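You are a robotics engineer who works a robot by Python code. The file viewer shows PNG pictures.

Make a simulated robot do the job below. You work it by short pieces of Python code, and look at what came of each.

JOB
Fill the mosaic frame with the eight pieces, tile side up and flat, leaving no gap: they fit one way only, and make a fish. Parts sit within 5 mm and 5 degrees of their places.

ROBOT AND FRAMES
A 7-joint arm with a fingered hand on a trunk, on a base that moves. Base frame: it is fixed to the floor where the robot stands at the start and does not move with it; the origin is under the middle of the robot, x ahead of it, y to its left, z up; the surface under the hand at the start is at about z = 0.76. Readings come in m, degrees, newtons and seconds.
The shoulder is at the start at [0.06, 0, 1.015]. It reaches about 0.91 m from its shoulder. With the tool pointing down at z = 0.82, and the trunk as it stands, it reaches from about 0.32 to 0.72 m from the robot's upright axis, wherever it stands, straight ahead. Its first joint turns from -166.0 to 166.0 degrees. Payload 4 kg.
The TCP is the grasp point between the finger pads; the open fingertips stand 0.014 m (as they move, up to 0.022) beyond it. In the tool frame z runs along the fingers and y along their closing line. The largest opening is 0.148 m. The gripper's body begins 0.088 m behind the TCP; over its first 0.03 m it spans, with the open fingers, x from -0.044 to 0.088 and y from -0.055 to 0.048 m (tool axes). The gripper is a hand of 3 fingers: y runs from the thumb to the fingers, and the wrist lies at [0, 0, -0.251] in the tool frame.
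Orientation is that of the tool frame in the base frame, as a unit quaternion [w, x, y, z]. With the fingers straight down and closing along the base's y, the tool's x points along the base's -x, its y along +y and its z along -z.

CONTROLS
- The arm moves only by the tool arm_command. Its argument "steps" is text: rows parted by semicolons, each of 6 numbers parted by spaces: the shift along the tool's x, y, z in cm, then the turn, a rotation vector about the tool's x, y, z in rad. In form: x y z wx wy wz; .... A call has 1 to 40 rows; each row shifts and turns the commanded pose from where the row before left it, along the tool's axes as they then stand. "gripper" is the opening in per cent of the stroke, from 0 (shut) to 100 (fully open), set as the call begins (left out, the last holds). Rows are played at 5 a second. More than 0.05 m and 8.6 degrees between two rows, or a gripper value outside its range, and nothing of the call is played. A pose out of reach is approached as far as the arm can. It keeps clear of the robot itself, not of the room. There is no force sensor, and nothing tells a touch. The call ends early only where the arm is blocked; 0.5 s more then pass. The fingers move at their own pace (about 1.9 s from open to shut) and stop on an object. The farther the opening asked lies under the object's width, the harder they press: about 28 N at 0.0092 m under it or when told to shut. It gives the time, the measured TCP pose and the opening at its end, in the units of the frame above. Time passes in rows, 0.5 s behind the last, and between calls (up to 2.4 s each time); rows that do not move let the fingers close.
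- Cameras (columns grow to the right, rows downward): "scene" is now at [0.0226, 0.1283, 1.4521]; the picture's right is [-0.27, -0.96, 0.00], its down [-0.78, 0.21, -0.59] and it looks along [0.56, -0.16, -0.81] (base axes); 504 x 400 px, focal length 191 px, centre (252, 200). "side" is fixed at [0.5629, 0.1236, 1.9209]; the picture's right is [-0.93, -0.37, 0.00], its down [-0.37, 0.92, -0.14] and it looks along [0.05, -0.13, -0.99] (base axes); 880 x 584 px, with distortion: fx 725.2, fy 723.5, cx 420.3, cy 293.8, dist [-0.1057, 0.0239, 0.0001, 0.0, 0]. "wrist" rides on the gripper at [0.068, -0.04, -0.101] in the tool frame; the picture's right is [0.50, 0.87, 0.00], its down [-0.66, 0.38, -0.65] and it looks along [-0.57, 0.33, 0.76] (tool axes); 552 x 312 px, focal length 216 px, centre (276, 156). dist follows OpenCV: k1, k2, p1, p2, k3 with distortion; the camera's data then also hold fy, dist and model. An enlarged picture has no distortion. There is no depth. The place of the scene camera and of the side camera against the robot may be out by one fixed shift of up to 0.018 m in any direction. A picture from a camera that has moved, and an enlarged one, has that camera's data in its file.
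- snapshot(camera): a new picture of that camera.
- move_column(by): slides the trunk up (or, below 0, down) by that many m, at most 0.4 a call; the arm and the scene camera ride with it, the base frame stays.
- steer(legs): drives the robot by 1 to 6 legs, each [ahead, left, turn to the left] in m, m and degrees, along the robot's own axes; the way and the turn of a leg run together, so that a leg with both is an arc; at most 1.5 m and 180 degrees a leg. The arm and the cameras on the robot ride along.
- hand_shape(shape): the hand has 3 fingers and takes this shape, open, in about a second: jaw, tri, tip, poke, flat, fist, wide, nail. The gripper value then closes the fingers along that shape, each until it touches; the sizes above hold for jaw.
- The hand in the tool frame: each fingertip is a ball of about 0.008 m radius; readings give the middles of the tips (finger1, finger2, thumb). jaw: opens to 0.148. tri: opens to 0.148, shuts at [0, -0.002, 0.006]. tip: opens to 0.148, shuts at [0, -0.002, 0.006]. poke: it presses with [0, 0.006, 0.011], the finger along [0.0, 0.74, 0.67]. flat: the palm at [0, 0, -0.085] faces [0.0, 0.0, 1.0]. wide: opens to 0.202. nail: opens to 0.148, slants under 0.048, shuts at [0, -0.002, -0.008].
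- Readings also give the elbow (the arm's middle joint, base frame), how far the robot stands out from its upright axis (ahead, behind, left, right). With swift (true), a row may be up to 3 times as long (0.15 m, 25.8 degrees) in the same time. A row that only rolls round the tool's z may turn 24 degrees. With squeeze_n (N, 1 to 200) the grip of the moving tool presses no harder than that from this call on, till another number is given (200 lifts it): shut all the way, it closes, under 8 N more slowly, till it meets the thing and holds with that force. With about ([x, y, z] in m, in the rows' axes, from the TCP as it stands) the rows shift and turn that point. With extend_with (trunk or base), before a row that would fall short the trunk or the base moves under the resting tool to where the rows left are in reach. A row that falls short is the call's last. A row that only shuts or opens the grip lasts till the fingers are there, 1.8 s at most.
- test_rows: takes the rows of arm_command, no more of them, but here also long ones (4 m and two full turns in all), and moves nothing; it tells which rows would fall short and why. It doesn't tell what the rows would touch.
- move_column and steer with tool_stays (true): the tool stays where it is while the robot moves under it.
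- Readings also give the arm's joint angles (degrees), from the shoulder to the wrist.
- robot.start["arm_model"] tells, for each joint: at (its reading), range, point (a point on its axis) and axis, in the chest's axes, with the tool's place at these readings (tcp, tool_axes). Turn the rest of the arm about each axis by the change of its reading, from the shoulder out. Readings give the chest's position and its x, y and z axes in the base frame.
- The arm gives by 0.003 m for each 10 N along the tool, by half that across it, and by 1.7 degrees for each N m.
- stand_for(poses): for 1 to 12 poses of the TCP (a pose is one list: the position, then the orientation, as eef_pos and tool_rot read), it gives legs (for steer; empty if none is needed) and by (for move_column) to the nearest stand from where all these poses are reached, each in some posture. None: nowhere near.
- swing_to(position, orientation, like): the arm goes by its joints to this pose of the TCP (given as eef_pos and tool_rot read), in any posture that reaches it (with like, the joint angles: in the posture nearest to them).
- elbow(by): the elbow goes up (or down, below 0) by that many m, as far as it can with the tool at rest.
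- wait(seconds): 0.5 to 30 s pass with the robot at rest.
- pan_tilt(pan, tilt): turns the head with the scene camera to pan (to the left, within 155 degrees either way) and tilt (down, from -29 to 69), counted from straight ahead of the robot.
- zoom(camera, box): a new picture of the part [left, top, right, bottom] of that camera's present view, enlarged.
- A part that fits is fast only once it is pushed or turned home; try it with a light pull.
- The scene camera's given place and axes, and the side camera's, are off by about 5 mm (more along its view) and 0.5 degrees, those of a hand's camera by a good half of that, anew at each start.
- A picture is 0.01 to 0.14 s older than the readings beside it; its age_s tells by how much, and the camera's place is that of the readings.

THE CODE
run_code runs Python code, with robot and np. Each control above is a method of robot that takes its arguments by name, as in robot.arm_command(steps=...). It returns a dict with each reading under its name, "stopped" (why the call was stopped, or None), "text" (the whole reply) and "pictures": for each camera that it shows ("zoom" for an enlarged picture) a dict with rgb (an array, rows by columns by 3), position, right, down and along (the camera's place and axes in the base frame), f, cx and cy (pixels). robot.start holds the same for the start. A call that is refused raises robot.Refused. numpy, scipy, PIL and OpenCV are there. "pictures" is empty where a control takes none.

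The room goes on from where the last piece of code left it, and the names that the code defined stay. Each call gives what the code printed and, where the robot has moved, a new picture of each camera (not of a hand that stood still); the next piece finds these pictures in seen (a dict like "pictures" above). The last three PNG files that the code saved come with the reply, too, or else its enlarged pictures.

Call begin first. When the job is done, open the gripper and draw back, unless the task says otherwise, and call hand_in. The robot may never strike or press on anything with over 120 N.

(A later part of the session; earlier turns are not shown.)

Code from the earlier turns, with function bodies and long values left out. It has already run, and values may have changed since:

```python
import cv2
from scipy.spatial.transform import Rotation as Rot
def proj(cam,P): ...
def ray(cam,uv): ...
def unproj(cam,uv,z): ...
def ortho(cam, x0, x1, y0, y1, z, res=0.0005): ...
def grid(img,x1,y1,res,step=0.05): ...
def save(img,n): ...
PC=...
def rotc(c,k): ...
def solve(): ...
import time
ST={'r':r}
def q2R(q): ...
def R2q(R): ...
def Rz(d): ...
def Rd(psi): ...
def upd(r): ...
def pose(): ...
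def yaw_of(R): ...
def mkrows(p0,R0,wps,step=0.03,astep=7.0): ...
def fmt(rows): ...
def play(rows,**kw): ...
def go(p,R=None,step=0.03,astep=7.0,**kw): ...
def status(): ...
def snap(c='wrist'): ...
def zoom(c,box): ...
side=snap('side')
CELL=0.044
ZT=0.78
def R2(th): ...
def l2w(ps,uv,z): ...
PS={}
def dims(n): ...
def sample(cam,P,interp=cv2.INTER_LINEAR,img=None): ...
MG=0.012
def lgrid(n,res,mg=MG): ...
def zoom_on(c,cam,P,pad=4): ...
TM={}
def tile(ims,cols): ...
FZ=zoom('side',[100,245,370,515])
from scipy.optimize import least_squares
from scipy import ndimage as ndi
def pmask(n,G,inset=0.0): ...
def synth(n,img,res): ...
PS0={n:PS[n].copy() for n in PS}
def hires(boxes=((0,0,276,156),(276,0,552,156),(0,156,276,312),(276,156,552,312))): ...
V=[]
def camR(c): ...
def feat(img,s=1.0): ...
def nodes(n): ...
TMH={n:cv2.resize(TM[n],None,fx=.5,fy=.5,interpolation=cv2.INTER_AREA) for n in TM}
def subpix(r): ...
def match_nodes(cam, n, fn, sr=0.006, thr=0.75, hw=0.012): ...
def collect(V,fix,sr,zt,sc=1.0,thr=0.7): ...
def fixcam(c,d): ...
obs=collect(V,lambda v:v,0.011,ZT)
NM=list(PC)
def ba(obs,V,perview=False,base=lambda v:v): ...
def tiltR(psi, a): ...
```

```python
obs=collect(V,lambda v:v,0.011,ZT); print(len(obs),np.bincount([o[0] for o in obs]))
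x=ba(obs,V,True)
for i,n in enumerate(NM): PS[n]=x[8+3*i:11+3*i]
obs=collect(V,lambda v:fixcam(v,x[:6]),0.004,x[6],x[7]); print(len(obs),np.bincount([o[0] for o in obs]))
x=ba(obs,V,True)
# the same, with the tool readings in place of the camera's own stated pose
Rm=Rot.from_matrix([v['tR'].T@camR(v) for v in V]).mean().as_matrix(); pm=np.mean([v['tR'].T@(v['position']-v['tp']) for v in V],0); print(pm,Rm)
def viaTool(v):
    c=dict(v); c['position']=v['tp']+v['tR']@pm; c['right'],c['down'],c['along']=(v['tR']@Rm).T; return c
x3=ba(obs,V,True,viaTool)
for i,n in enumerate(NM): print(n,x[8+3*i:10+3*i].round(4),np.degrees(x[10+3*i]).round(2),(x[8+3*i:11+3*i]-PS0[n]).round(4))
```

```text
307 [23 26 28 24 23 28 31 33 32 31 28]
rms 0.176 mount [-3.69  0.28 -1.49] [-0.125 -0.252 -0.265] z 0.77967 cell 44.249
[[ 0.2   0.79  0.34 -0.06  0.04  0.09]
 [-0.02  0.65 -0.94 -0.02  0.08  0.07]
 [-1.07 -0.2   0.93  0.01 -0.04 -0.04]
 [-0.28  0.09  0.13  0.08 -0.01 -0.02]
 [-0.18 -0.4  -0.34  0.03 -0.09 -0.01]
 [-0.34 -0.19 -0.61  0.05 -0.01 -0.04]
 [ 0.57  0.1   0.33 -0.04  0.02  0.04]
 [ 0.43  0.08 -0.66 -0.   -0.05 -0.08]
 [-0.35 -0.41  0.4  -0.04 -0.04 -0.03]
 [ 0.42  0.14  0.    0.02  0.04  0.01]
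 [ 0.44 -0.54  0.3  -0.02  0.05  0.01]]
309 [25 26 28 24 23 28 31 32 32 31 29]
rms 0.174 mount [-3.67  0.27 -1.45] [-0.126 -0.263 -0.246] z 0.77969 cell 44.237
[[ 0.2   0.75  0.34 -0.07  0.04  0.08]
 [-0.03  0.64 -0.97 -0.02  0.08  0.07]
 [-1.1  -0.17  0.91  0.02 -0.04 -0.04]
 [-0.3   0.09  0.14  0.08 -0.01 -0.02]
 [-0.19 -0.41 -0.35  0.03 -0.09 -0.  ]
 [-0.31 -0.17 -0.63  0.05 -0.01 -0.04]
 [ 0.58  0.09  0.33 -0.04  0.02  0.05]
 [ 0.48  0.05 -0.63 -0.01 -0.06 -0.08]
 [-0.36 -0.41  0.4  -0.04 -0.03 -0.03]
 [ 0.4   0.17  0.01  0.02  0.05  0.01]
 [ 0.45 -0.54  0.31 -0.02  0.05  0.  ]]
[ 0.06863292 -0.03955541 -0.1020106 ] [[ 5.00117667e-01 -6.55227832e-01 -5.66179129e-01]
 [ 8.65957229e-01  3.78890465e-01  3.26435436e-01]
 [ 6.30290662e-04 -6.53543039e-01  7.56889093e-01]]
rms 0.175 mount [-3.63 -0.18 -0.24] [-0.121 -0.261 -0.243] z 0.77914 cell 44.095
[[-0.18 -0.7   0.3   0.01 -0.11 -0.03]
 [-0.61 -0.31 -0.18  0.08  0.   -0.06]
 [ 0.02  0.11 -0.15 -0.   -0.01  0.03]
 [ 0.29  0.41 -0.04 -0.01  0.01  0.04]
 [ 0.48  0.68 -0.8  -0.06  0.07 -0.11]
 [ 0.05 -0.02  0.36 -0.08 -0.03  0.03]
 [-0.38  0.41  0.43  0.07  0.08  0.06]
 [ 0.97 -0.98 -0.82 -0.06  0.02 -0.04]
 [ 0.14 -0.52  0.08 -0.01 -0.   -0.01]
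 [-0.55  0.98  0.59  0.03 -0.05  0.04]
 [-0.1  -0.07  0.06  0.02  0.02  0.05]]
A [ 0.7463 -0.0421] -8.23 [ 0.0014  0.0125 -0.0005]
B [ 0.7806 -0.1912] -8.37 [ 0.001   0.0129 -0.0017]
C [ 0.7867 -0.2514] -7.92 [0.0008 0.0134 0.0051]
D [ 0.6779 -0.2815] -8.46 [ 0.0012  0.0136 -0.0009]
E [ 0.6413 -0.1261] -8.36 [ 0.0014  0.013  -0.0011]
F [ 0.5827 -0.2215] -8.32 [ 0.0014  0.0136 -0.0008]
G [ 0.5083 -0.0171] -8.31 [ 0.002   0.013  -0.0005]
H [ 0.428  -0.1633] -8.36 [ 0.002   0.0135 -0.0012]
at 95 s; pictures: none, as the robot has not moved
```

```python
MOUNT=np.r_[np.array([-3.65,0.1,-0.9])/1000,np.radians([-0.124,-0.262,-0.245])]
for i,n in enumerate(NM): PS[n]=x[8+3*i:11+3*i].copy()
ZT=0.7795; SC=44.2/44
w=snap()
def face(n,g0,g1,zs,camz):
    t=np.linspace(-0.15,1.15,600); L=np.array(g0)[None]*CELL*SC+t[:,None]*(np.array(g1)-np.array(g0))*CELL*SC
    P=np.stack([l2w(PS[n],L,z) for z in zs]); return P
zs=np.arange(0.79,0.75,-0.0001)
out=[]
for n,g0,g1 in [('G',(3,0),(3,1)),('F',(1,3),(2,3)),('E',(0,3),(1,3))]:
    P=face(n,g0,g1,zs,None); zc=fixcam(zoom_on('wrist',fixcam(w,MOUNT),P[::20,::20]),MOUNT)
    o=sample(zc,P,cv2.INTER_CUBIC); o=np.clip(o*1.4,0,255).astype(np.uint8)
    for k in range(0,400,20): cv2.line(o,(0,k),(10,k),(255,255,0)); cv2.putText(o,f'{zs[k]*1000:.0f}',(12,k+4),0,0.35,(255,255,0))
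    out+= [o,zc['rgb']]
save(tile(out,2),'v.png')
```

```text
at 95 s; pictures: v.png
```

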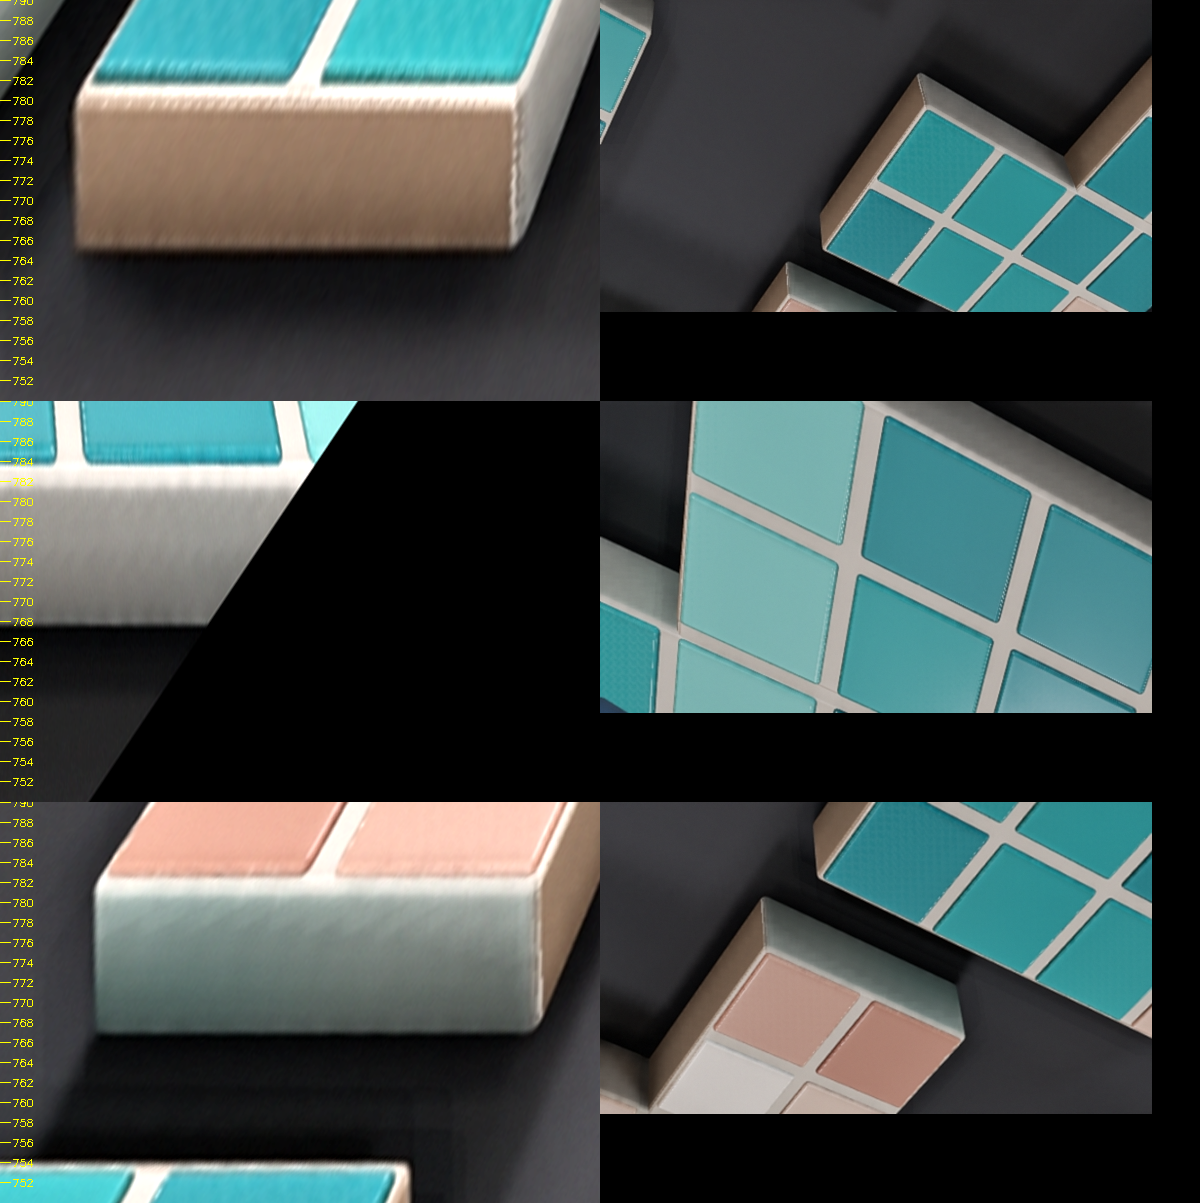

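```python
import matplotlib
matplotlib.use('Agg'); import matplotlib.pyplot as plt
fig,ax=plt.subplots(4,2,figsize=(14,12))
def prof(n,axis,c0,c1,a):
    T=TM[n].astype(float); i0,i1=int((c0*CELL+MG)/0.00025),int((c1*CELL+MG)/0.00025)
    p=T[i0:i1].mean(0) if axis==0 else T[:,i0:i1].mean(1)
    s=(np.arange(len(p))+.5)*0.25-12
    for k,c in enumerate('rgb'): a.plot(s,p[:,k],c)
    a.set_xlim(-4,48); a.set_xticks(np.arange(-4,49,2)); a.grid(); a.set_title(n)
prof('G',1,2.1,2.4,ax[0,0]); prof('F',1,2.6,2.9,ax[0,1]); prof('B',0,0.1,0.4,ax[1,0]); prof('D',1,0.6,0.9,ax[1,1]); prof('H',1,0.6,0.9,ax[2,0]); prof('A',0,1.6,1.9,ax[2,1])
save(grid(ortho(FZ,0.66,1.04,0.02,0.41,0.77,0.0003),1.04,0.41,0.0003),'f.png')
plt.savefig('p.png')
```

```text
Traceback (most recent call last):
  File "code15", line 2, in <module>
    import matplotlib
ModuleNotFoundError: No module named 'matplotlib'
at 95 s; pictures: none, as the robot has not moved
```

```python
def prof(n,axis,c0,c1):
    T=TM[n].astype(float); i0,i1=int((c0*CELL+MG)/0.00025),int((c1*CELL+MG)/0.00025)
    p=T[i0:i1].mean(0) if axis==0 else T[:,i0:i1].mean(1)
    s=(np.arange(len(p))+.5)*0.25-12; g=np.gradient(p[:,0]); 
    pk=[i for i in range(2,len(g)-2) if abs(g[i])>8 and abs(g[i])>=abs(g[i-1]) and abs(g[i])>abs(g[i+1]) and s[i]<50]
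    print(n,[(round(s[i]+0.25*0.5*(g[i-1]-g[i+1])/(g[i-1]-2*g[i]+g[i+1]),2),int(g[i])) for i in pk])
prof('G',1,2.1,2.4); prof('G',1,2.6,2.9); prof('B',0,0.1,0.4); prof('D',1,0.6,0.9); prof('H',1,0.6,0.9); prof('A',0,1.6,1.9)
save(grid(ortho(FZ,0.66,1.04,0.02,0.41,0.77,0.0003),1.04,0.41,0.0003),'f.png')
```

```text
G [(np.float64(0.11), 59), (np.float64(1.27), -51), (np.float64(20.81), 47), (np.float64(23.29), -66), (np.float64(42.83), 62), (np.float64(43.6), -88)]
G [(np.float64(0.11), 61), (np.float64(1.3), -59), (np.float64(20.82), 53), (np.float64(23.29), -66), (np.float64(42.83), 62), (np.float64(43.6), -89)]
B [(np.float64(-3.16), 35), (np.float64(0.3), 33), (np.float64(1.13), -71), (np.float64(20.72), 63), (np.float64(23.17), -81), (np.float64(42.65), 67), (np.float64(43.28), -76)]
D [(np.float64(0.64), 96), (np.float64(1.33), -66), (np.float64(20.13), 21), (np.float64(20.91), 54), (np.float64(23.35), -83), (np.float64(42.18), 19), (np.float64(42.92), 57), (np.float64(43.78), -22), (np.float64(45.28), -47)]
H [(np.float64(-0.47), 53), (np.float64(0.67), 30), (np.float64(1.37), -81), (np.float64(20.86), 69), (np.float64(23.36), -88), (np.float64(42.81), 82), (np.float64(43.46), -96)]
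A [(np.float64(-10.07), -8), (np.float64(-6.09), -8), (np.float64(-5.39), -13), (np.float64(-1.19), 19), (np.float64(0.58), 75), (np.float64(1.65), 21), (np.float64(20.33), -26), (np.float64(20.89), 30), (np.float64(23.22), -66), (np.float64(42.7), 62), (np.float64(43.35), -82)]
at 95 s; pictures: f.png
```

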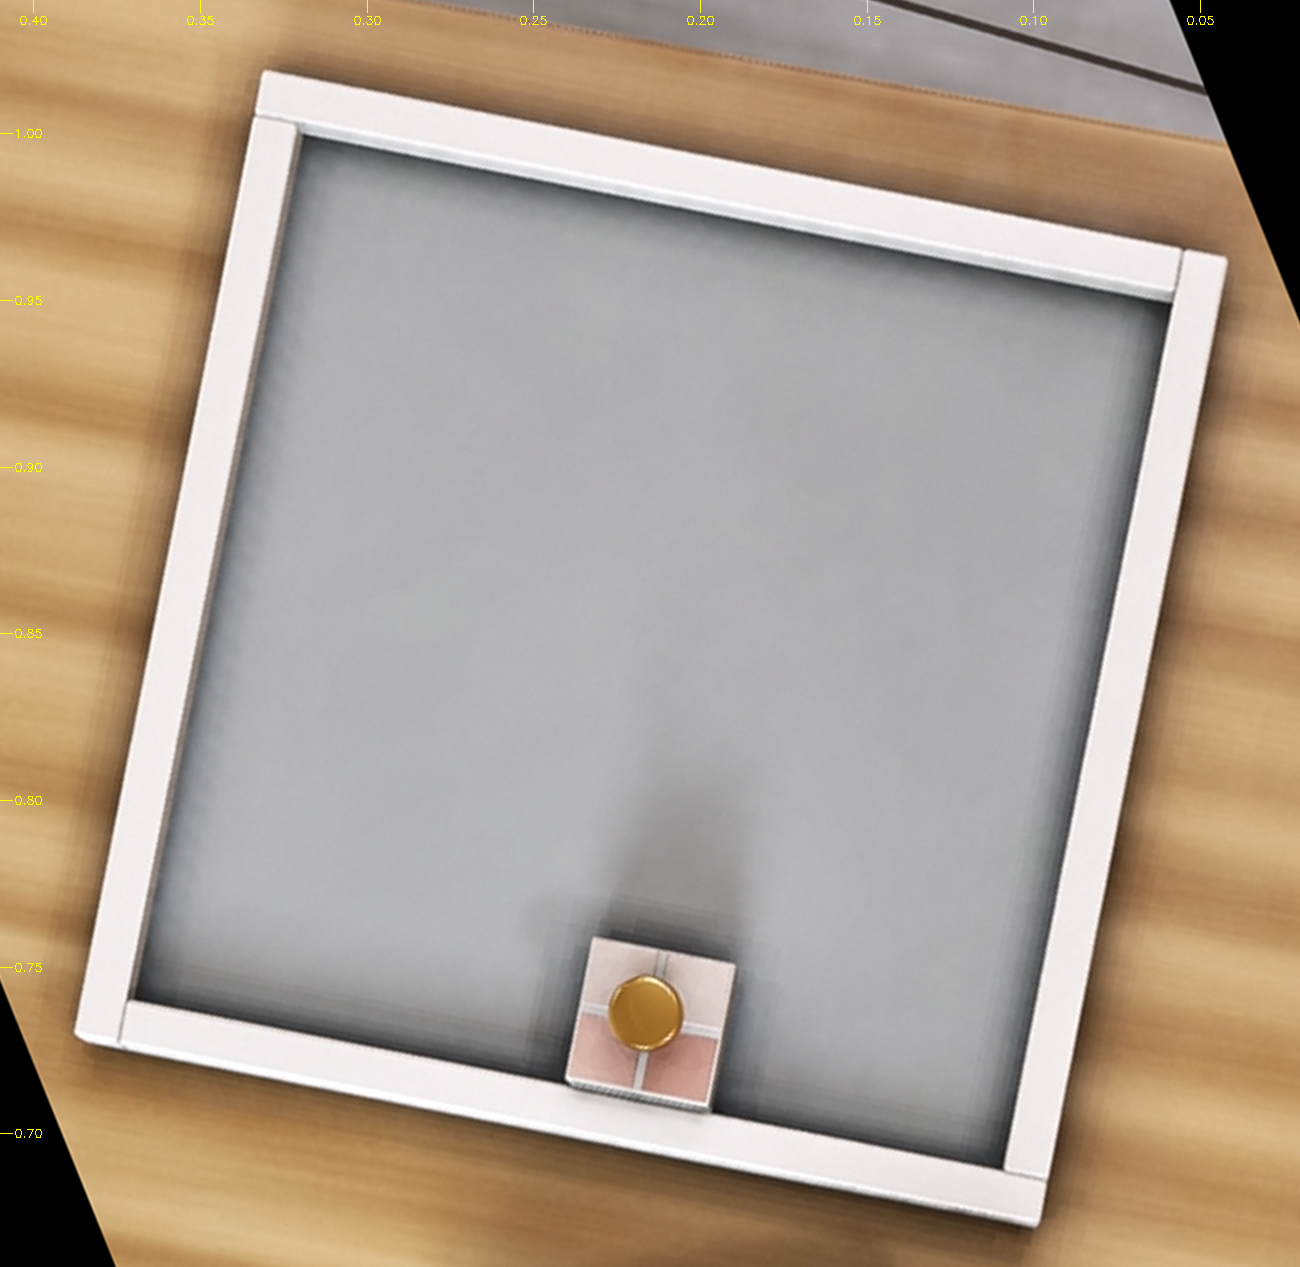

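```python
go([0.47,-0.17,0.88],Rd(-10),gripper=42); upd(robot.wait(seconds=1)); status()
def wcam(c): return fixcam(c,MOUNT)
CT={'position':pm,'right':Rm[:,0],'down':Rm[:,1],'along':Rm[:,2]}
CT=fixcam(CT,MOUNT); pC,RC=CT['position'],camR(CT)   # camera in tool frame
def intool(c):
    c=dict(c); c['position']=pC; c['right'],c['down'],c['along']=RC.T; return c
def fprof():
    h=intool(hires()); out=[]
    for az,k in((30,0),(-90,2)):
        e=np.array([np.cos(np.radians(az)),np.sin(np.radians(az)),0])
        Rr,Z=np.meshgrid(np.arange(0,0.11,0.0002),np.arange(-0.07,0.025,0.0002))
        o=sample(h,Rr[...,None]*e+Z[...,None]*np.array([0,0,1]))
        t=h['tips'][k]; cv2.circle(o,(int(t@e/0.0002),int((t[2]+0.07)/0.0002)),40,(255,255,0)); out.append(o)
    return out
o=fprof()
upd(robot.arm_command(steps='0 0 0 0 0 0;0 0 0 0 0 0;0 0 0 0 0 0',gripper=70)); o+=fprof()
save(tile(o,2),'v.png')
upd(robot.arm_command(steps='0 0 0 0 0 0;0 0 0 0 0 0;0 0 0 0 0 0',gripper=100))
def pnp(c,P,UV,prior=0.0):
    def f(d): return np.r_[(proj(fixcam(c,d),P)[0]-UV).ravel(),d*prior]
    s=least_squares(f,np.zeros(6),loss='soft_l1',f_scale=0.4,x_scale=0.001)
    return fixcam(c,s.x),s.fun[:-6].std()
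def locate(c,names,zt):
    P=[];UV=[]
    for n in names:
        fn=lambda G:l2w(PS[n],G*SC,zt)
        m=match_nodes(c,n,fn,sr=0.004)
        if len(m)>1:
            md=np.median([x[3] for x in m],0)
            for x in m:
                if np.linalg.norm(x[3]-md)<0.0015: P.append(fn(x[0])); UV.append(x[1])
    return pnp(c,np.array(P),np.array(UV))
def tool_from_cam(c):
    R=camR(c)@RC.T; return c['position']-R@pC,R
for d in ['0 0 0 0 0 0','0 0 0 0 0 0','0.05 0 0 0 0 0','0.05 0 0 0 0 0','0 0.05 0 0 0 0','0 0.05 0 0 0 0','0 0 0 0 0 0.005','-0.1 -0.1 0 0 0 -0.005','0 0 0.5 0 0 0','0 0 0.5 0 0 0','0 0 -1 0 0 0']:
    upd(robot.arm_command(steps=d)); c,e=locate(wcam(hires()),NM,ZT); p,R=tool_from_cam(c)
    print(d,'| vis',(p*1000).round(2),round(yaw_of(R),3),np.degrees(R[:2,2]).round(2),'read',pose()[0]*1000,round(e,2))
```

```text
p [ 0.4702 -0.1696  0.879 ] yaw -10.33 tilt [-0.12 -0.1 ] open 0.0604 q [5.0, 25.5, -21.7, 105.2, 11.5, 51.5, -111.8] base [-0.0004, -0.0006, 0.0] t 96.9
0 0 0 0 0 0 | vis [ 470.24 -170.03  880.07] -10.163 [-0.04 -0.07] read [ 470.1 -169.6  879. ] 0.12
0 0 0 0 0 0 | vis [ 470.25 -170.03  880.07] -10.153 [-0.03 -0.06] read [ 470.2 -169.6  879. ] 0.11
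0.05 0 0 0 0 0 | vis [ 470.26 -170.04  880.06] -10.155 [-0.04 -0.06] read [ 470.2 -169.6  879. ] 0.11
0.05 0 0 0 0 0 | vis [ 469.19 -169.94  879.71] -10.158 [-0.06 -0.05] read [ 470.1 -168.9  880. ] 0.11
0 0.05 0 0 0 0 | vis [ 469.24 -169.98  879.79] -10.162 [-0.04 -0.07] read [ 470.2 -169.   880. ] 0.1
0 0.05 0 0 0 0 | vis [ 469.28 -168.91  879.52] -10.172 [-0.06 -0.07] read [ 469.3 -168.9  877.6] 0.09
0 0 0 0 0 0.005 | vis [ 469.32 -168.87  879.57] -10.161 [-0.05 -0.07] read [ 469.3 -168.9  877.6] 0.1
-0.1 -0.1 0 0 0 -0.005 | vis [ 470.59 -170.    880.46] -10.162 [-0.03 -0.07] read [ 471.5 -170.3  880.3] 0.11
0 0 0.5 0 0 0 | vis [ 470.52 -169.97  874.98] -10.181 [-0.09 -0.05] read [ 472.2 -168.3  873.5] 0.09
0 0 0.5 0 0 0 | vis [ 470.6  -170.05  869.6 ] -10.163 [-0.07 -0.08] read [ 470.8 -170.4  869. ] 0.12
0 0 -1 0 0 0 | vis [ 470.74 -169.88  880.12] -10.174 [-0.01 -0.1 ] read [ 469.9 -169.5  880.1] 0.1
at 109 s; pictures: scene, wrist, side, v.png
```

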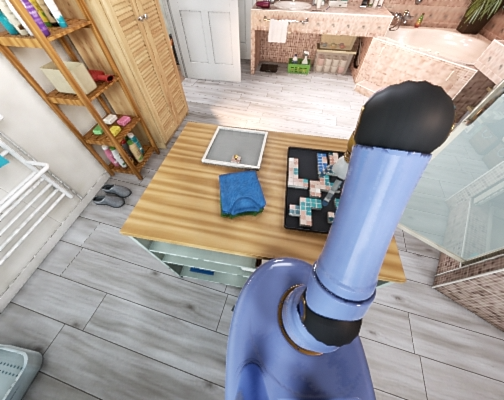

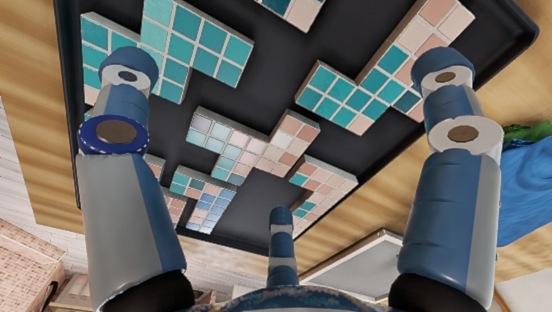

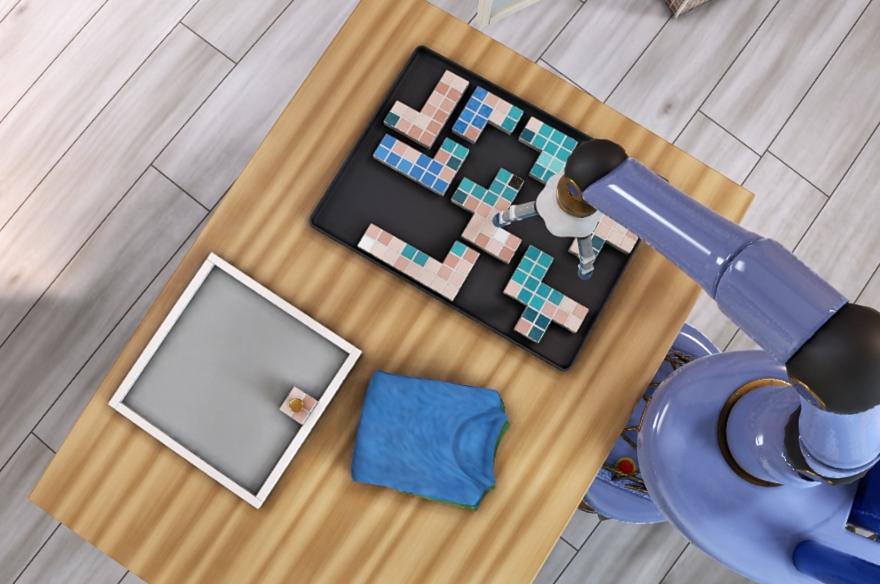

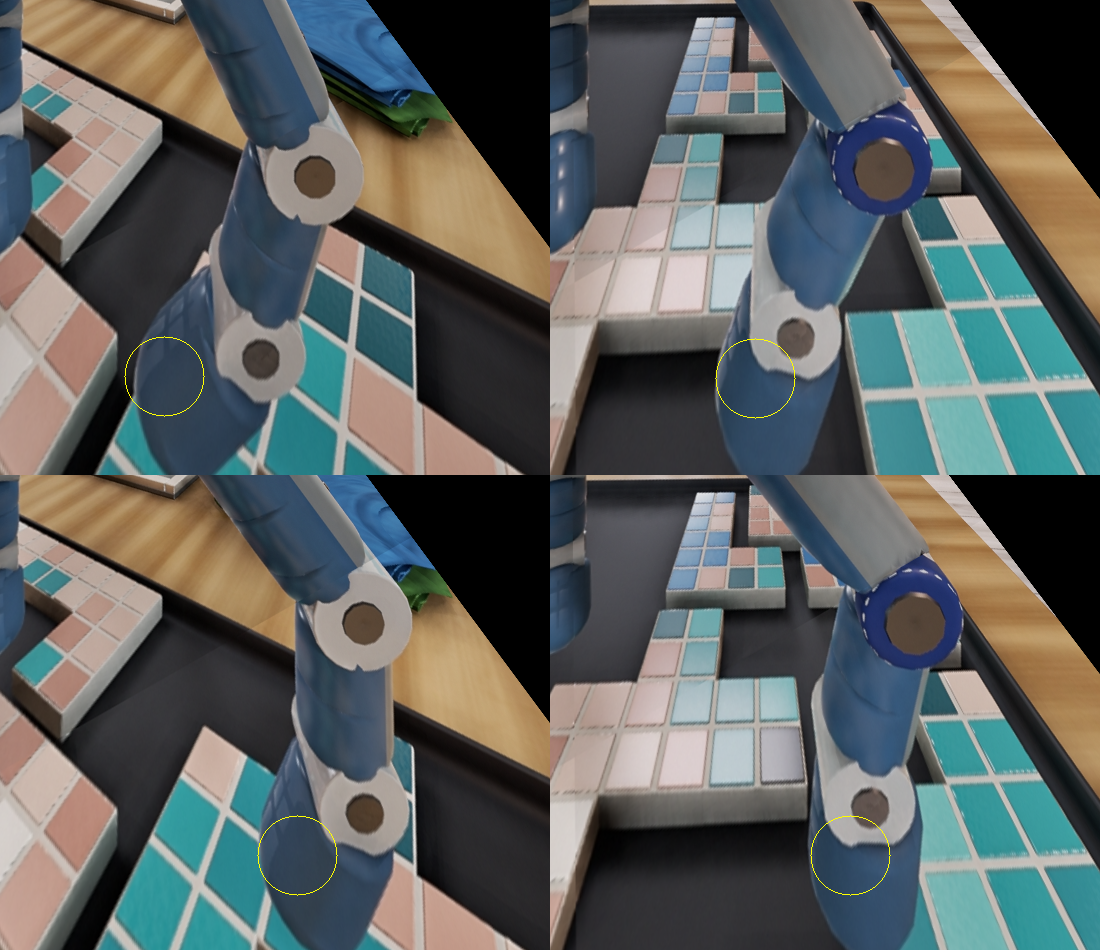

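```python
print(ST['r']['fingertips'])
C_=0.0442; INS=0.00055; RB=0.008
SD={}
def sdf_make(n):
    res=0.00025; G=lgrid(n,res,0.12); m=pmask(n,G/SC)
    d=(ndi.distance_transform_edt(~m)-ndi.distance_transform_edt(m)); d=np.where(m,d+.5,d-.5)*res+INS
    SD[n]=d.astype(np.float32)
for n in PC: sdf_make(n)
def sdf(n,uv):
    uv=np.asarray(uv); ij=(uv+0.12)/0.00025-0.5
    return ndi.map_coordinates(SD[n],[ij[...,1].ravel(),ij[...,0].ravel()],order=1,mode='nearest').reshape(uv.shape[:-1])
def w2l(ps,xy):
    d=(np.asarray(xy)[...,:2]-ps[:2])@R2(ps[2]); return np.stack([-d[...,1],-d[...,0]],-1)
def com(n): return (np.mean(PC[n],0)[::-1]+.5)*C_
def convex(n):
    h,w=dims(n); out=[]
    for i in range(h+1):
        for j in range(w+1):
            if sum((i-a,j-b) in PC[n] for a in(0,1) for b in(0,1))==1: out.append((j*C_,i*C_))
    return np.array(out)
def grasps(n):
    c0=com(n); g=np.arange(-0.04,0.0401,0.001); C=np.stack(np.meshgrid(g,g),-1).reshape(-1,2)+c0
    rs=np.arange(0.02,0.0751,0.0005); out=[]; cv=convex(n)
    for a in range(0,120,3):
        E=np.array([[np.cos(np.radians(a+120*k)),np.sin(np.radians(a+120*k))] for k in range(3)])
        D=sdf(n,C[:,None,None,:]+rs[None,None,:,None]*E[None,:,None,:])-RB  # c,3,r
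        ok=(np.abs(D).max(1)<0.0005)
        for ci,ri in zip(*np.nonzero(ok)):
            r=rs[ri]; T=C[ci]+r*E
            if (sdf(n,T+0.007*E)-RB).min()<0.003: continue
            e=0.0005; N=np.stack([sdf(n,T+[e,0])-sdf(n,T-[e,0]),sdf(n,T+[0,e])-sdf(n,T-[0,e])],-1); N/=np.linalg.norm(N,axis=1)[:,None]+1e-12
            K=T-RB*N; dc=np.linalg.norm(K[:,None]-cv[None],axis=2).min()
            if dc<0.006: continue
            al=np.degrees(np.arccos(np.clip((N*E).sum(1),-1,1)))
            # least friction for in-plane balance: three forces through a common point
            M=np.r_[K.T,np.ones((1,3))]; bc=np.linalg.solve(M,np.r_[c0,1])
            out.append(dict(c=C[ci],a=a,r=r,T=T,E=E,N=N,K=K,dc=dc,al=al,bc=bc))
    return out
from scipy.optimize import linprog
def need(g,mu=0.7):
    # least peak normal force (in weights) that carries the piece with friction mu
    K,N=g['K'],g['N']; Tn=N@np.array([[0,1],[-1,0]]); A=np.zeros((3,7)); cr=lambda a,b:a[0]*b[1]-a[1]*b[0]
    for i in range(3): A[:2,i]=-N[i]; A[2,i]=cr(K[i],-N[i])*20; A[:2,3+i]=Tn[i]; A[2,3+i]=cr(K[i],Tn[i])*20
    U=[];b=[]
    for i in range(3):
        for ph in np.arange(8)*np.pi/4:
            u=np.zeros(7); u[3+i]=np.cos(ph); u[i]=-mu; U.append(u); b.append(-np.sin(ph)*g['bc'][i])
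        u=np.zeros(7); u[i]=1; u[6]=-1; U.append(u); b.append(0)
    s=linprog([0]*6+[1],A_ub=U,b_ub=b,A_eq=A,b_eq=np.zeros(3),bounds=[(0,None)]*3+[(None,None)]*4)
    return s.fun if s.status==0 else 99
GR={}
t0=time.time()
for n in PC:
    L=grasps(n); L=[g for g in L if g['bc'].min()>-0.1]
    for g in L: g['need']=need(g)
    GR[n]=sorted([g for g in L if g['need']<3],key=lambda g:g['need']); print(n,len(L),len(GR[n]),time.time()-t0)
def drawg(n,gs):
    res=0.0005; G=lgrid(n,res,0.03); o=np.zeros(G.shape[:2]+(3,),np.uint8); o[pmask(n,G/SC)]=110
    cols=[(255,60,60),(60,255,60),(80,140,255),(255,255,0),(255,0,255),(0,255,255)]
    px=lambda p:tuple(int(v) for v in (p+0.03)/res)
    for g,c in zip(gs,cols):
        for t in g['T']: cv2.circle(o,px(t),16,c,1); cv2.line(o,px(t),px(g['c']),c,1)
    cv2.circle(o,px(com(n)),4,(255,255,255),-1); cv2.putText(o,n,(5,20),0,.7,(255,255,255)); return o
def distinct(L,k=6,d=0.012):
    out=[]
    for g in L:
        if all(np.linalg.norm(g['T'][:,None]-h['T'][None],axis=2).min(1).max()>d for h in out): out.append(g)
        if len(out)==k: break
    return out
for n in PC:
    for g in distinct(GR[n]): print(n,g['a'],round(g['r'],4),g['al'].round(),g['bc'].round(2),round(g['dc'],4),round(g['need'],2))
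save(tile([drawg(n,distinct(GR[n])) for n in PC],4),'v.png')
```

```text
[[0.0708, 0.0415, 0.0057], [-0.0708, 0.0409, 0.0061], [0.0002, -0.0815, 0.0053]]
A 55 55 6.384130001068115
B 38 33 13.751716375350952
C 36 31 20.745211124420166
D 18 6 26.408088207244873
E 28 17 32.162919759750366
F 0 0 37.83616375923157
G 29 17 43.74752974510193
H 46 38 49.64555025100708
A 0 0.0395 [ 0. 60. 60.] [ 0.71  0.38 -0.09] 0.0515 1.02
A 0 0.0395 [ 0. 60. 60.] [0.71 0.2  0.09] 0.0449 1.02
A 0 0.0395 [ 0. 60. 60.] [0.71 0.03 0.26] 0.0329 1.02
A 60 0.0395 [60.  0. 60.] [0.64 0.29 0.06] 0.0475 1.23
B 0 0.04 [ 0. 60. 60.] [ 0.75  0.34 -0.09] 0.0277 1.07
B 0 0.04 [ 0. 60. 60.] [0.75 0.17 0.08] 0.0236 1.07
B 66 0.0375 [24.  6. 54.] [-0.08  0.25  0.82] 0.0312 2.44
C 30 0.0395 [60. 60.  0.] [0.12 0.12 0.76] 0.021 1.08
C 30 0.0395 [60. 60.  0.] [-0.05  0.3   0.76] 0.0311 1.08
D 15 0.0355 [15. 11. 15.] [0.19 0.66 0.15] 0.036 0.94
E 90 0.0395 [ 0. 60. 60.] [0.5  0.34 0.16] 0.0293 0.72
E 54 0.06 [36.  6. 24.] [0.55 0.33 0.12] 0.0094 0.97
E 45 0.0615 [45. 15. 15.] [0.48 0.35 0.17] 0.021 1.27
E 36 0.065 [54. 24.  6.] [0.42 0.35 0.23] 0.0141 2.33
G 0 0.0395 [ 0. 60. 60.] [0.5  0.16 0.34] 0.0293 0.72
G 36 0.06 [36. 24.  6.] [0.55 0.12 0.33] 0.0094 0.97
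G 45 0.0615 [45. 15. 15.] [0.48 0.17 0.35] 0.021 1.27
G 54 0.065 [54.  6. 24.] [0.42 0.23 0.35] 0.0141 2.33
H 66 0.0595 [24.  6. 36.] [0.3  0.19 0.51] 0.0093 0.78
H 114 0.06 [24. 36.  6.] [0.29 0.5  0.21] 0.0093 0.79
H 90 0.0685 [ 0. 60. 60.] [0.37 0.31 0.32] 0.006 0.9
H 75 0.062 [15. 15. 45.] [0.33 0.22 0.46] 0.0201 1.02
H 105 0.062 [15. 45. 15.] [0.33 0.46 0.22] 0.0201 1.02
H 30 0.0395 [51. 60.  0.] [0.44 0.31 0.25] 0.0281 1.04
at 109 s; pictures: v.png
```

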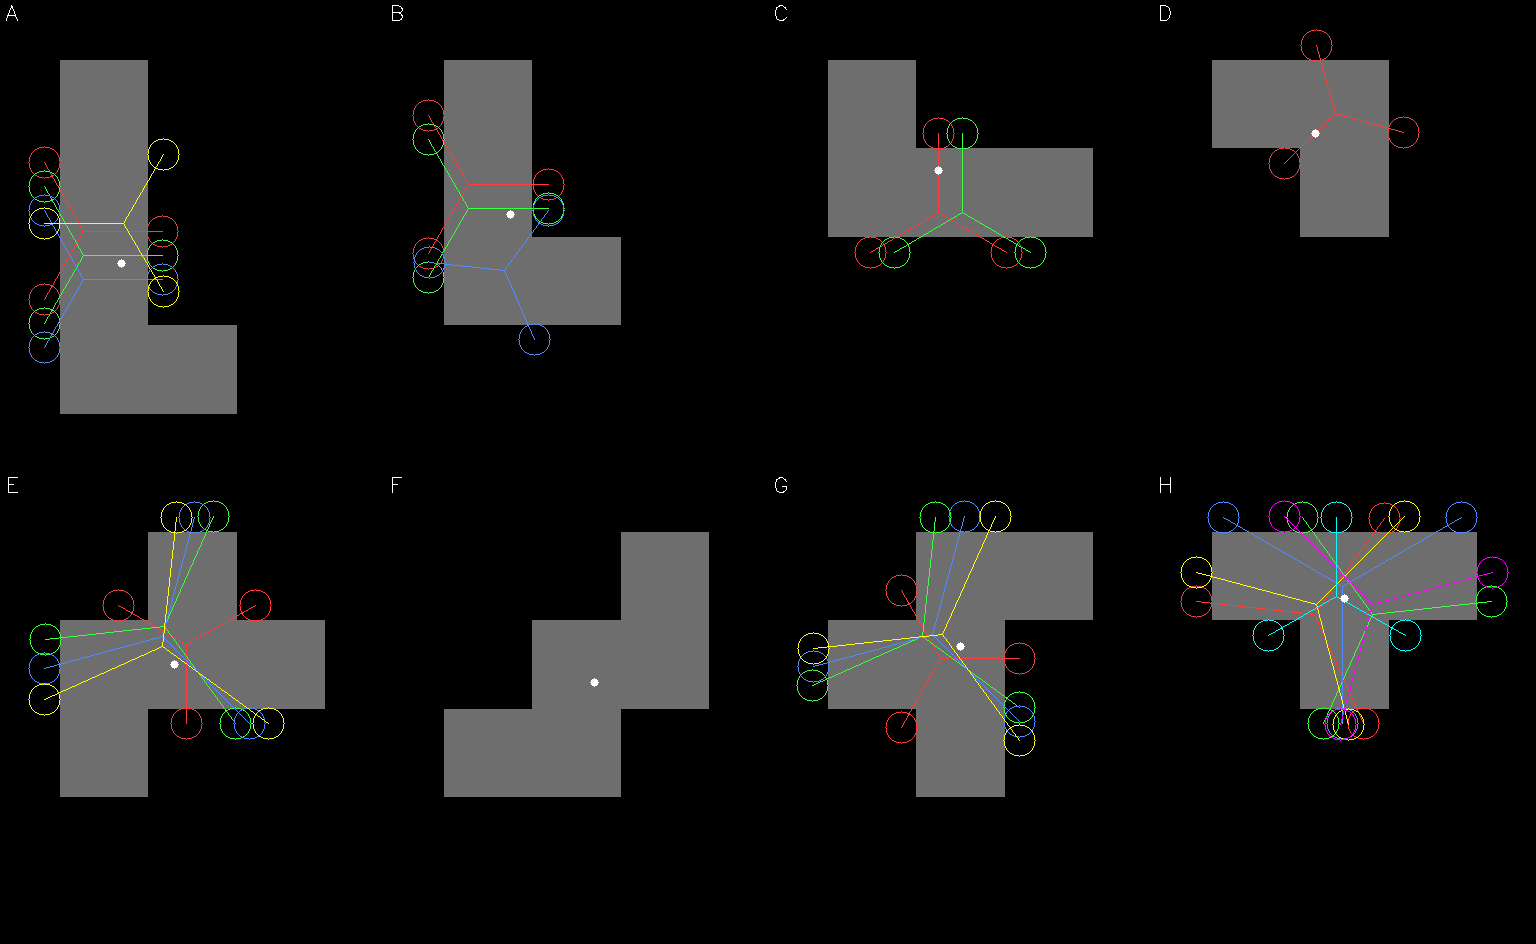

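```python
go([0.52,-0.07,0.85],Rd(20)); upd(robot.wait(seconds=0.5)); status()
h1=wcam(hires())
go([0.55,-0.02,0.84],Rd(-100)); upd(robot.wait(seconds=0.5)); status()
h2=wcam(hires())
save(np.vstack([h1['rgb'],h2['rgb']]),'v.png')
```

```text
p [ 0.5199 -0.0685  0.8493] yaw 20.39 tilt [0.21 0.15] open 0.1477 q [0.4, 30.0, -10.6, 102.2, 7.5, 48.2, -125.1] base [-0.0004, -0.0006, 0.0] t 110.6
p [ 0.5516 -0.0196  0.8412] yaw -100.14 tilt [-0.23  0.1 ] open 0.1477 q [-25.2, 40.6, -39.0, 95.4, 30.1, 55.1, -14.8] base [-0.0004, -0.0006, 0.0] t 115.2
at 115 s; pictures: scene, wrist, side, v.png
```

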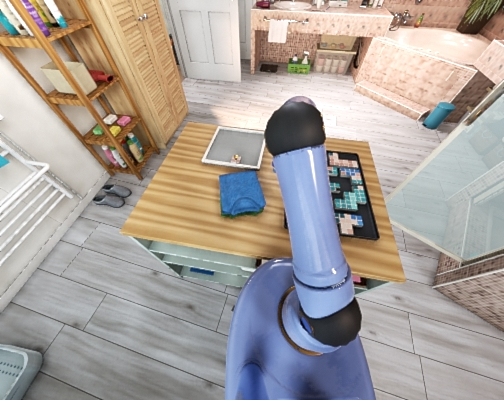

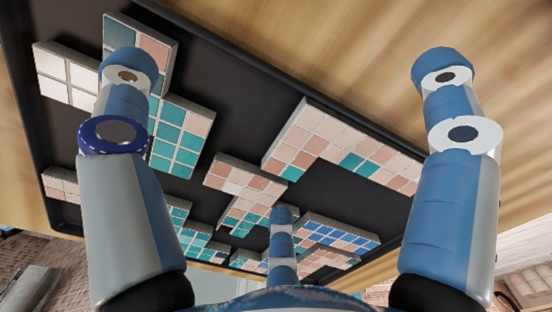

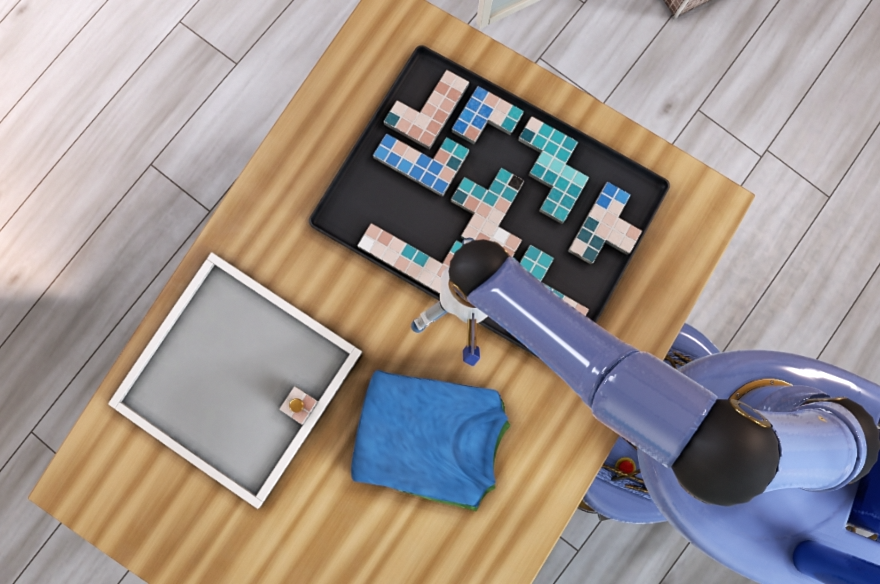

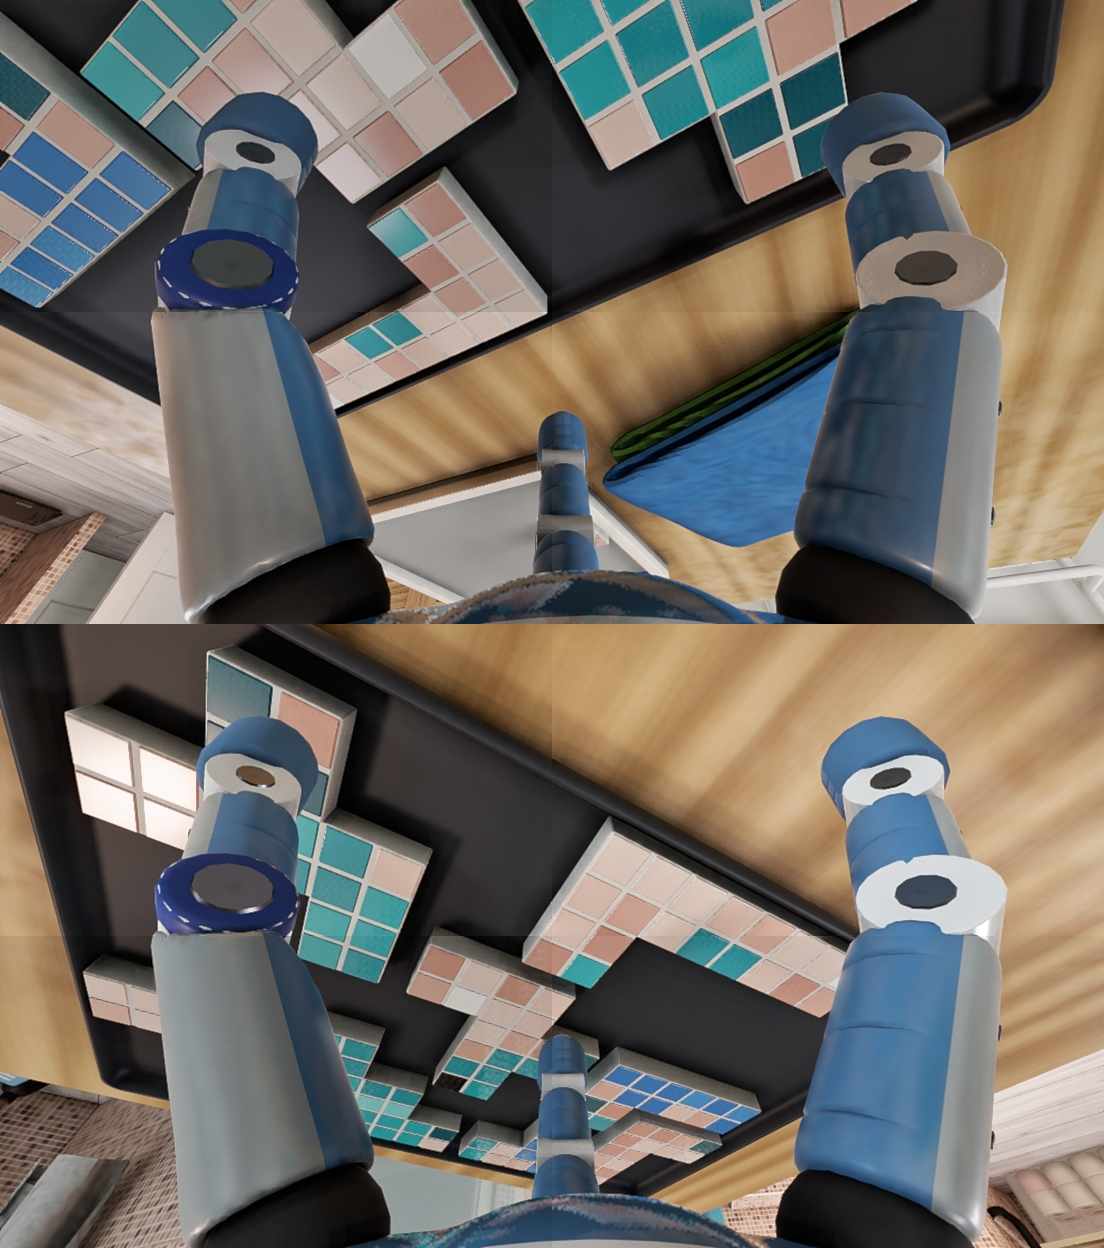

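```python
def loc2(c):
    c2,e=locate(c,NM,ZT); return c2
for nm,c in [('h1',h1),('h2',h2)]+[(k,wcam(V[k])) for k in (0,1,5,6,8,9,10)]:
    c=loc2(c); cl=w2l(PS['A'],c['position']); res=[]
    for v in (0.10,0.14,0.18,0.21,0.24,0.30):
        us=np.arange(-0.05,0.02,0.0002); P=l2w(PS['A'],np.stack([us,np.full_like(us,v)],-1),0.775)
        s=sample(c,P[None])[0].astype(float); wood=(s[:,0]-s[:,2]>35)&(s[:,0]>70); 
        if wood[:40].all():
            i=np.argmin(wood)
            if s[i+8].max()<80: res.append(us[i])
    if res:
        u=np.median(res); print(nm,'u@0.775 %.1f'%(u*1000),'slope du/dz %.2f'%((cl[0]-u)/(c['position'][2]-0.775)),np.round(np.array(res)*1000,1))
```

```text
h1 u@0.775 -11.6 slope du/dz 0.80 [-11.4 -11.4 -11.6 -11.6 -11.8 -12. ]
h2 u@0.775 -12.6 slope du/dz -0.30 [-12.6 -12.6 -13.6 -12.4]
0 u@0.775 -12.2 slope du/dz 1.03 [-12.2 -12.  -12.2 -12.  -12.2 -12.4]
5 u@0.775 -13.2 slope du/dz 1.44 [-13.2 -13.2 -13.2 -13.4 -13.4]
6 u@0.775 -11.2 slope du/dz 0.70 [-11.2]
8 u@0.775 -11.4 slope du/dz 0.78 [-11.4]
9 u@0.775 -11.2 slope du/dz 0.65 [-11.  -11.2 -11.4 -11.2]
10 u@0.775 -12.4 slope du/dz 1.15 [-12.4 -12.4 -12.4 -12.4 -12.4]
at 115 s; pictures: none, as the robot has not moved
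```

```python
CMD=list(tool_from_cam(loc2(h2)))
def mv(*wps,step=0.03,astep=7.0,tail=0,**kw):
    # waypoints (p,R[,step]) from the tracked commanded pose
    W=[]; R=CMD[1]
    for w in wps:
        R=R if w[1] is None else w[1]; W.append((np.array(w[0],float),R)+tuple(w[2:]))
    rows=mkrows(CMD[0],CMD[1],W,step,astep)+[np.zeros(6)]*tail
    r=play(rows,**kw); CMD[0],CMD[1]=W[-1][0].copy(),W[-1][1].copy()
    p,R=pose(); e=np.linalg.norm(p-CMD[0]); ea=np.degrees(Rot.from_matrix(R.T@CMD[1]).magnitude())
    if r.get('stopped') or e>0.006 or ea>2:
        print('!! off by',((p-CMD[0])*1000).round(1),round(ea,2),r['text'][:400])
        if r.get('stopped'): CMD[0],CMD[1]=p,R; raise RuntimeError('stopped')
    return r
def grip(g,n=4,**kw):
    r=upd(robot.arm_command(steps=';'.join(['0 0 0 0 0 0']*n),gripper=float(g),**kw)); return r
def tipr(): 
    t=np.array(ST['r']['fingertips']); return (np.hypot(t[:,0],t[:,1])*1000).round(1),(t[:,2]*1000).round(1)
def vis(names=None,sync=False,zt=None):
    h=wcam(hires()); c,e=locate(h,names or NM,ZT if zt is None else zt); p,R=tool_from_cam(c)
    print('vis',(p*1000).round(2),'yaw %.2f'%yaw_of(R),np.degrees(R[:2,2]).round(2),'vs cmd',((p-CMD[0])*1000).round(2),round((yaw_of(R)-yaw_of(CMD[1])+180)%360-180,2),'rms %.2f'%e)
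    if sync: CMD[0],CMD[1]=p,R
    return c
pg=l2w(PS['G'],np.array([1.5,1.5])*C_,0)[:2]
mv((np.r_[pg,0.83],Rd(-40)),gripper=8,tail=5); print(tipr()); vis(sync=True)
mv((np.r_[pg,0.80],Rd(-40),0.01)); c=vis()
for z in [0.797,0.7955,0.794,0.7925,0.791]:
    mv((np.r_[pg,z],None),tail=2); c=vis(); print(z,tipr(),pose()[0])
mv((np.r_[pg,0.80],None)); vis();
```

```text
(array([13.6, 12.4, 13.5]), array([5.5, 5.8, 5.7]))
vis [432.34 -74.12 829.76] yaw -40.33 [0.26 0.02] vs cmd [-0.8  -1.01 -0.24] -0.33 rms 0.28
vis [432.74 -73.32 800.01] yaw -39.82 [-0.3   0.01] vs cmd [-0.4  -0.21  0.01] 0.18 rms 0.36
vis [433.59 -73.46 796.94] yaw -39.81 [-0.2 -0. ] vs cmd [ 0.45 -0.35 -0.06] 0.19 rms 0.35
0.797 (array([14. , 13.9, 13.5]), array([5.2, 6.5, 5.7])) [ 0.4349 -0.0737  0.7973]
vis [433.68 -73.39 795.98] yaw -39.83 [-0.18  0.03] vs cmd [ 0.54 -0.28  0.48] 0.17 rms 0.33
0.7955 (array([14. , 13.9, 13.5]), array([5.2, 6.5, 5.7])) [ 0.4352 -0.0726  0.7957]
vis [433.5  -73.58 795.57] yaw -39.83 [-0.22 -0.02] vs cmd [ 0.36 -0.47  1.57] 0.17 rms 0.34
0.794 (array([14. , 13.9, 13.5]), array([5.2, 6.5, 5.7])) [ 0.435  -0.0728  0.7953]
vis [433.62 -73.56 795.83] yaw -39.87 [-0.15 -0.1 ] vs cmd [ 0.48 -0.45  3.33] 0.13 rms 0.36
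0.7925 (array([14. , 13.9, 13.5]), array([5.2, 6.5, 5.7])) [ 0.4352 -0.0729  0.7955]
vis [433.53 -73.28 795.74] yaw -39.81 [-0.05 -0.06] vs cmd [ 0.39 -0.17  4.74] 0.19 rms 0.26
0.791 (array([14. , 13.9, 13.5]), array([5.2, 6.5, 5.7])) [ 0.435  -0.0724  0.7954]
vis [433.14 -72.81 799.14] yaw -39.84 [-0.25 -0.02] vs cmd [ 0.    0.3  -0.86] 0.16 rms 0.30
at 124 s; pictures: scene, wrist, side, 273_zoom.png, 274_zoom.png, 275_zoom.png
```

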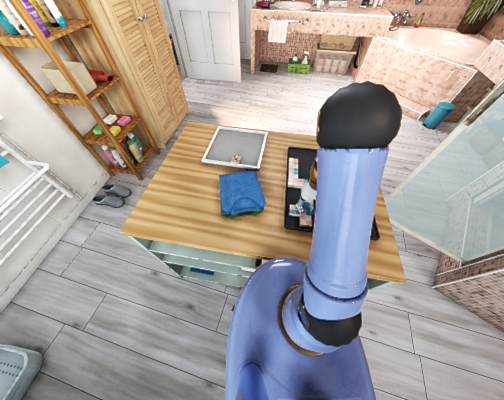

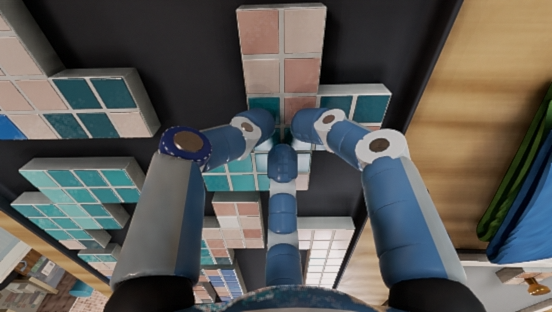

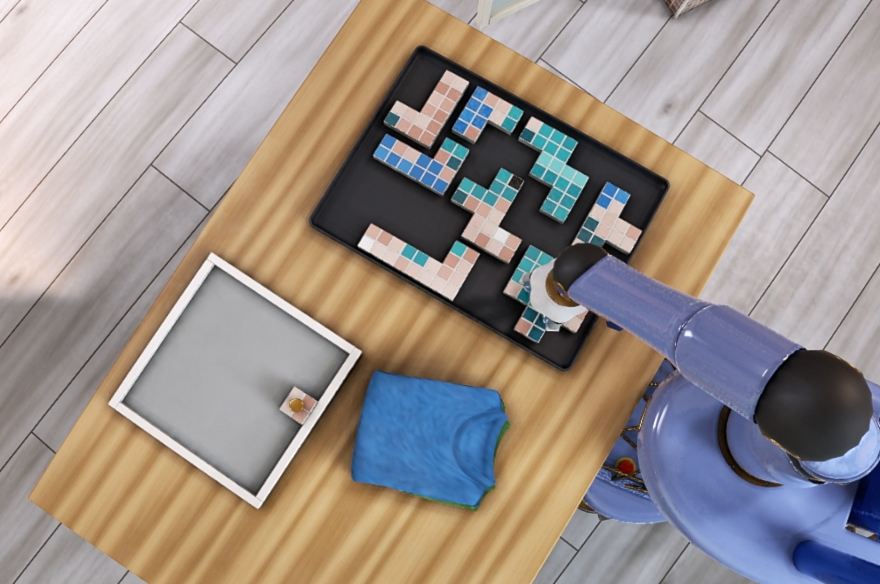

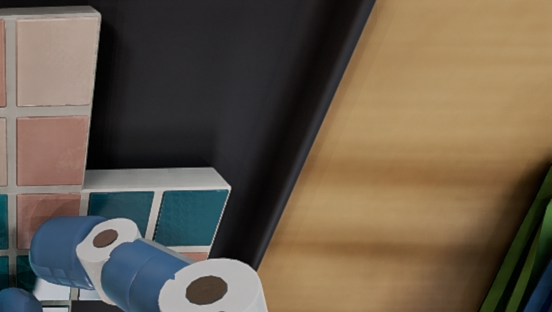

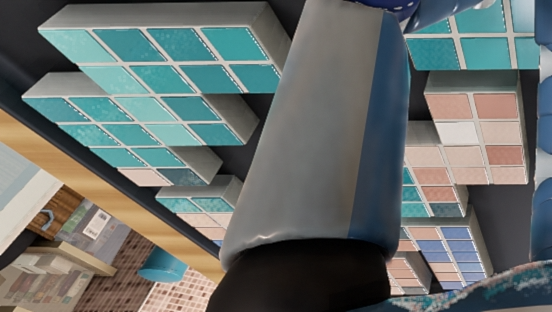

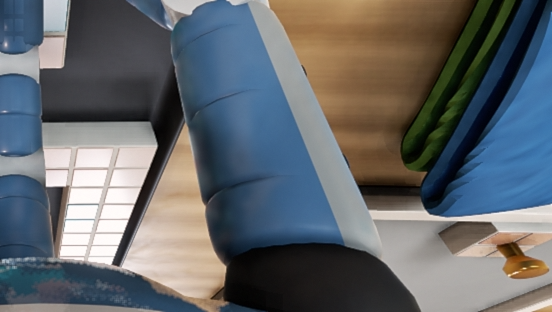

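```python
import os,glob
mv((np.r_[pg,0.86],None),([0.36,0.07,0.86],None))
out=[]
for g in (100,42,10):
    grip(g,8); w=intool(snap()); tp=np.array(ST['r']['fingertips']); print(tipr())
    for k in range(3):
        uv,d=proj(w,tp[k]); z=intool(zoom('wrist',[uv[0]-46,uv[1]-26,uv[0]+46,uv[1]+26] if k==1 else [uv[0]-70,uv[1]-40,uv[0]+70,uv[1]+40])); o=z['rgb'].copy()
        dv=tp[k]-pC; L=np.linalg.norm(dv); dv/=L; a=np.cross(dv,[0,0,1]); a/=np.linalg.norm(a); b=np.cross(dv,a)
        for t in np.linspace(0,2*np.pi,60):
            u,_=proj(z,tp[k]+0.008*(a*np.cos(t)+b*np.sin(t))); cv2.circle(o,(int(u[0]),int(u[1])),1,(255,0,0),-1)
        out.append(o)
save(tile(out,3),'v.png')
```

```text
(array([82.3, 82.1, 82. ]), array([5.6, 6.1, 5.3]))
(array([37.8, 38.4, 38.8]), array([6.1, 5.8, 6.3]))
(array([14.8, 14.3, 14.6]), array([6.6, 5.6, 5.7]))
at 136 s; pictures: scene, wrist, side, v.png
```

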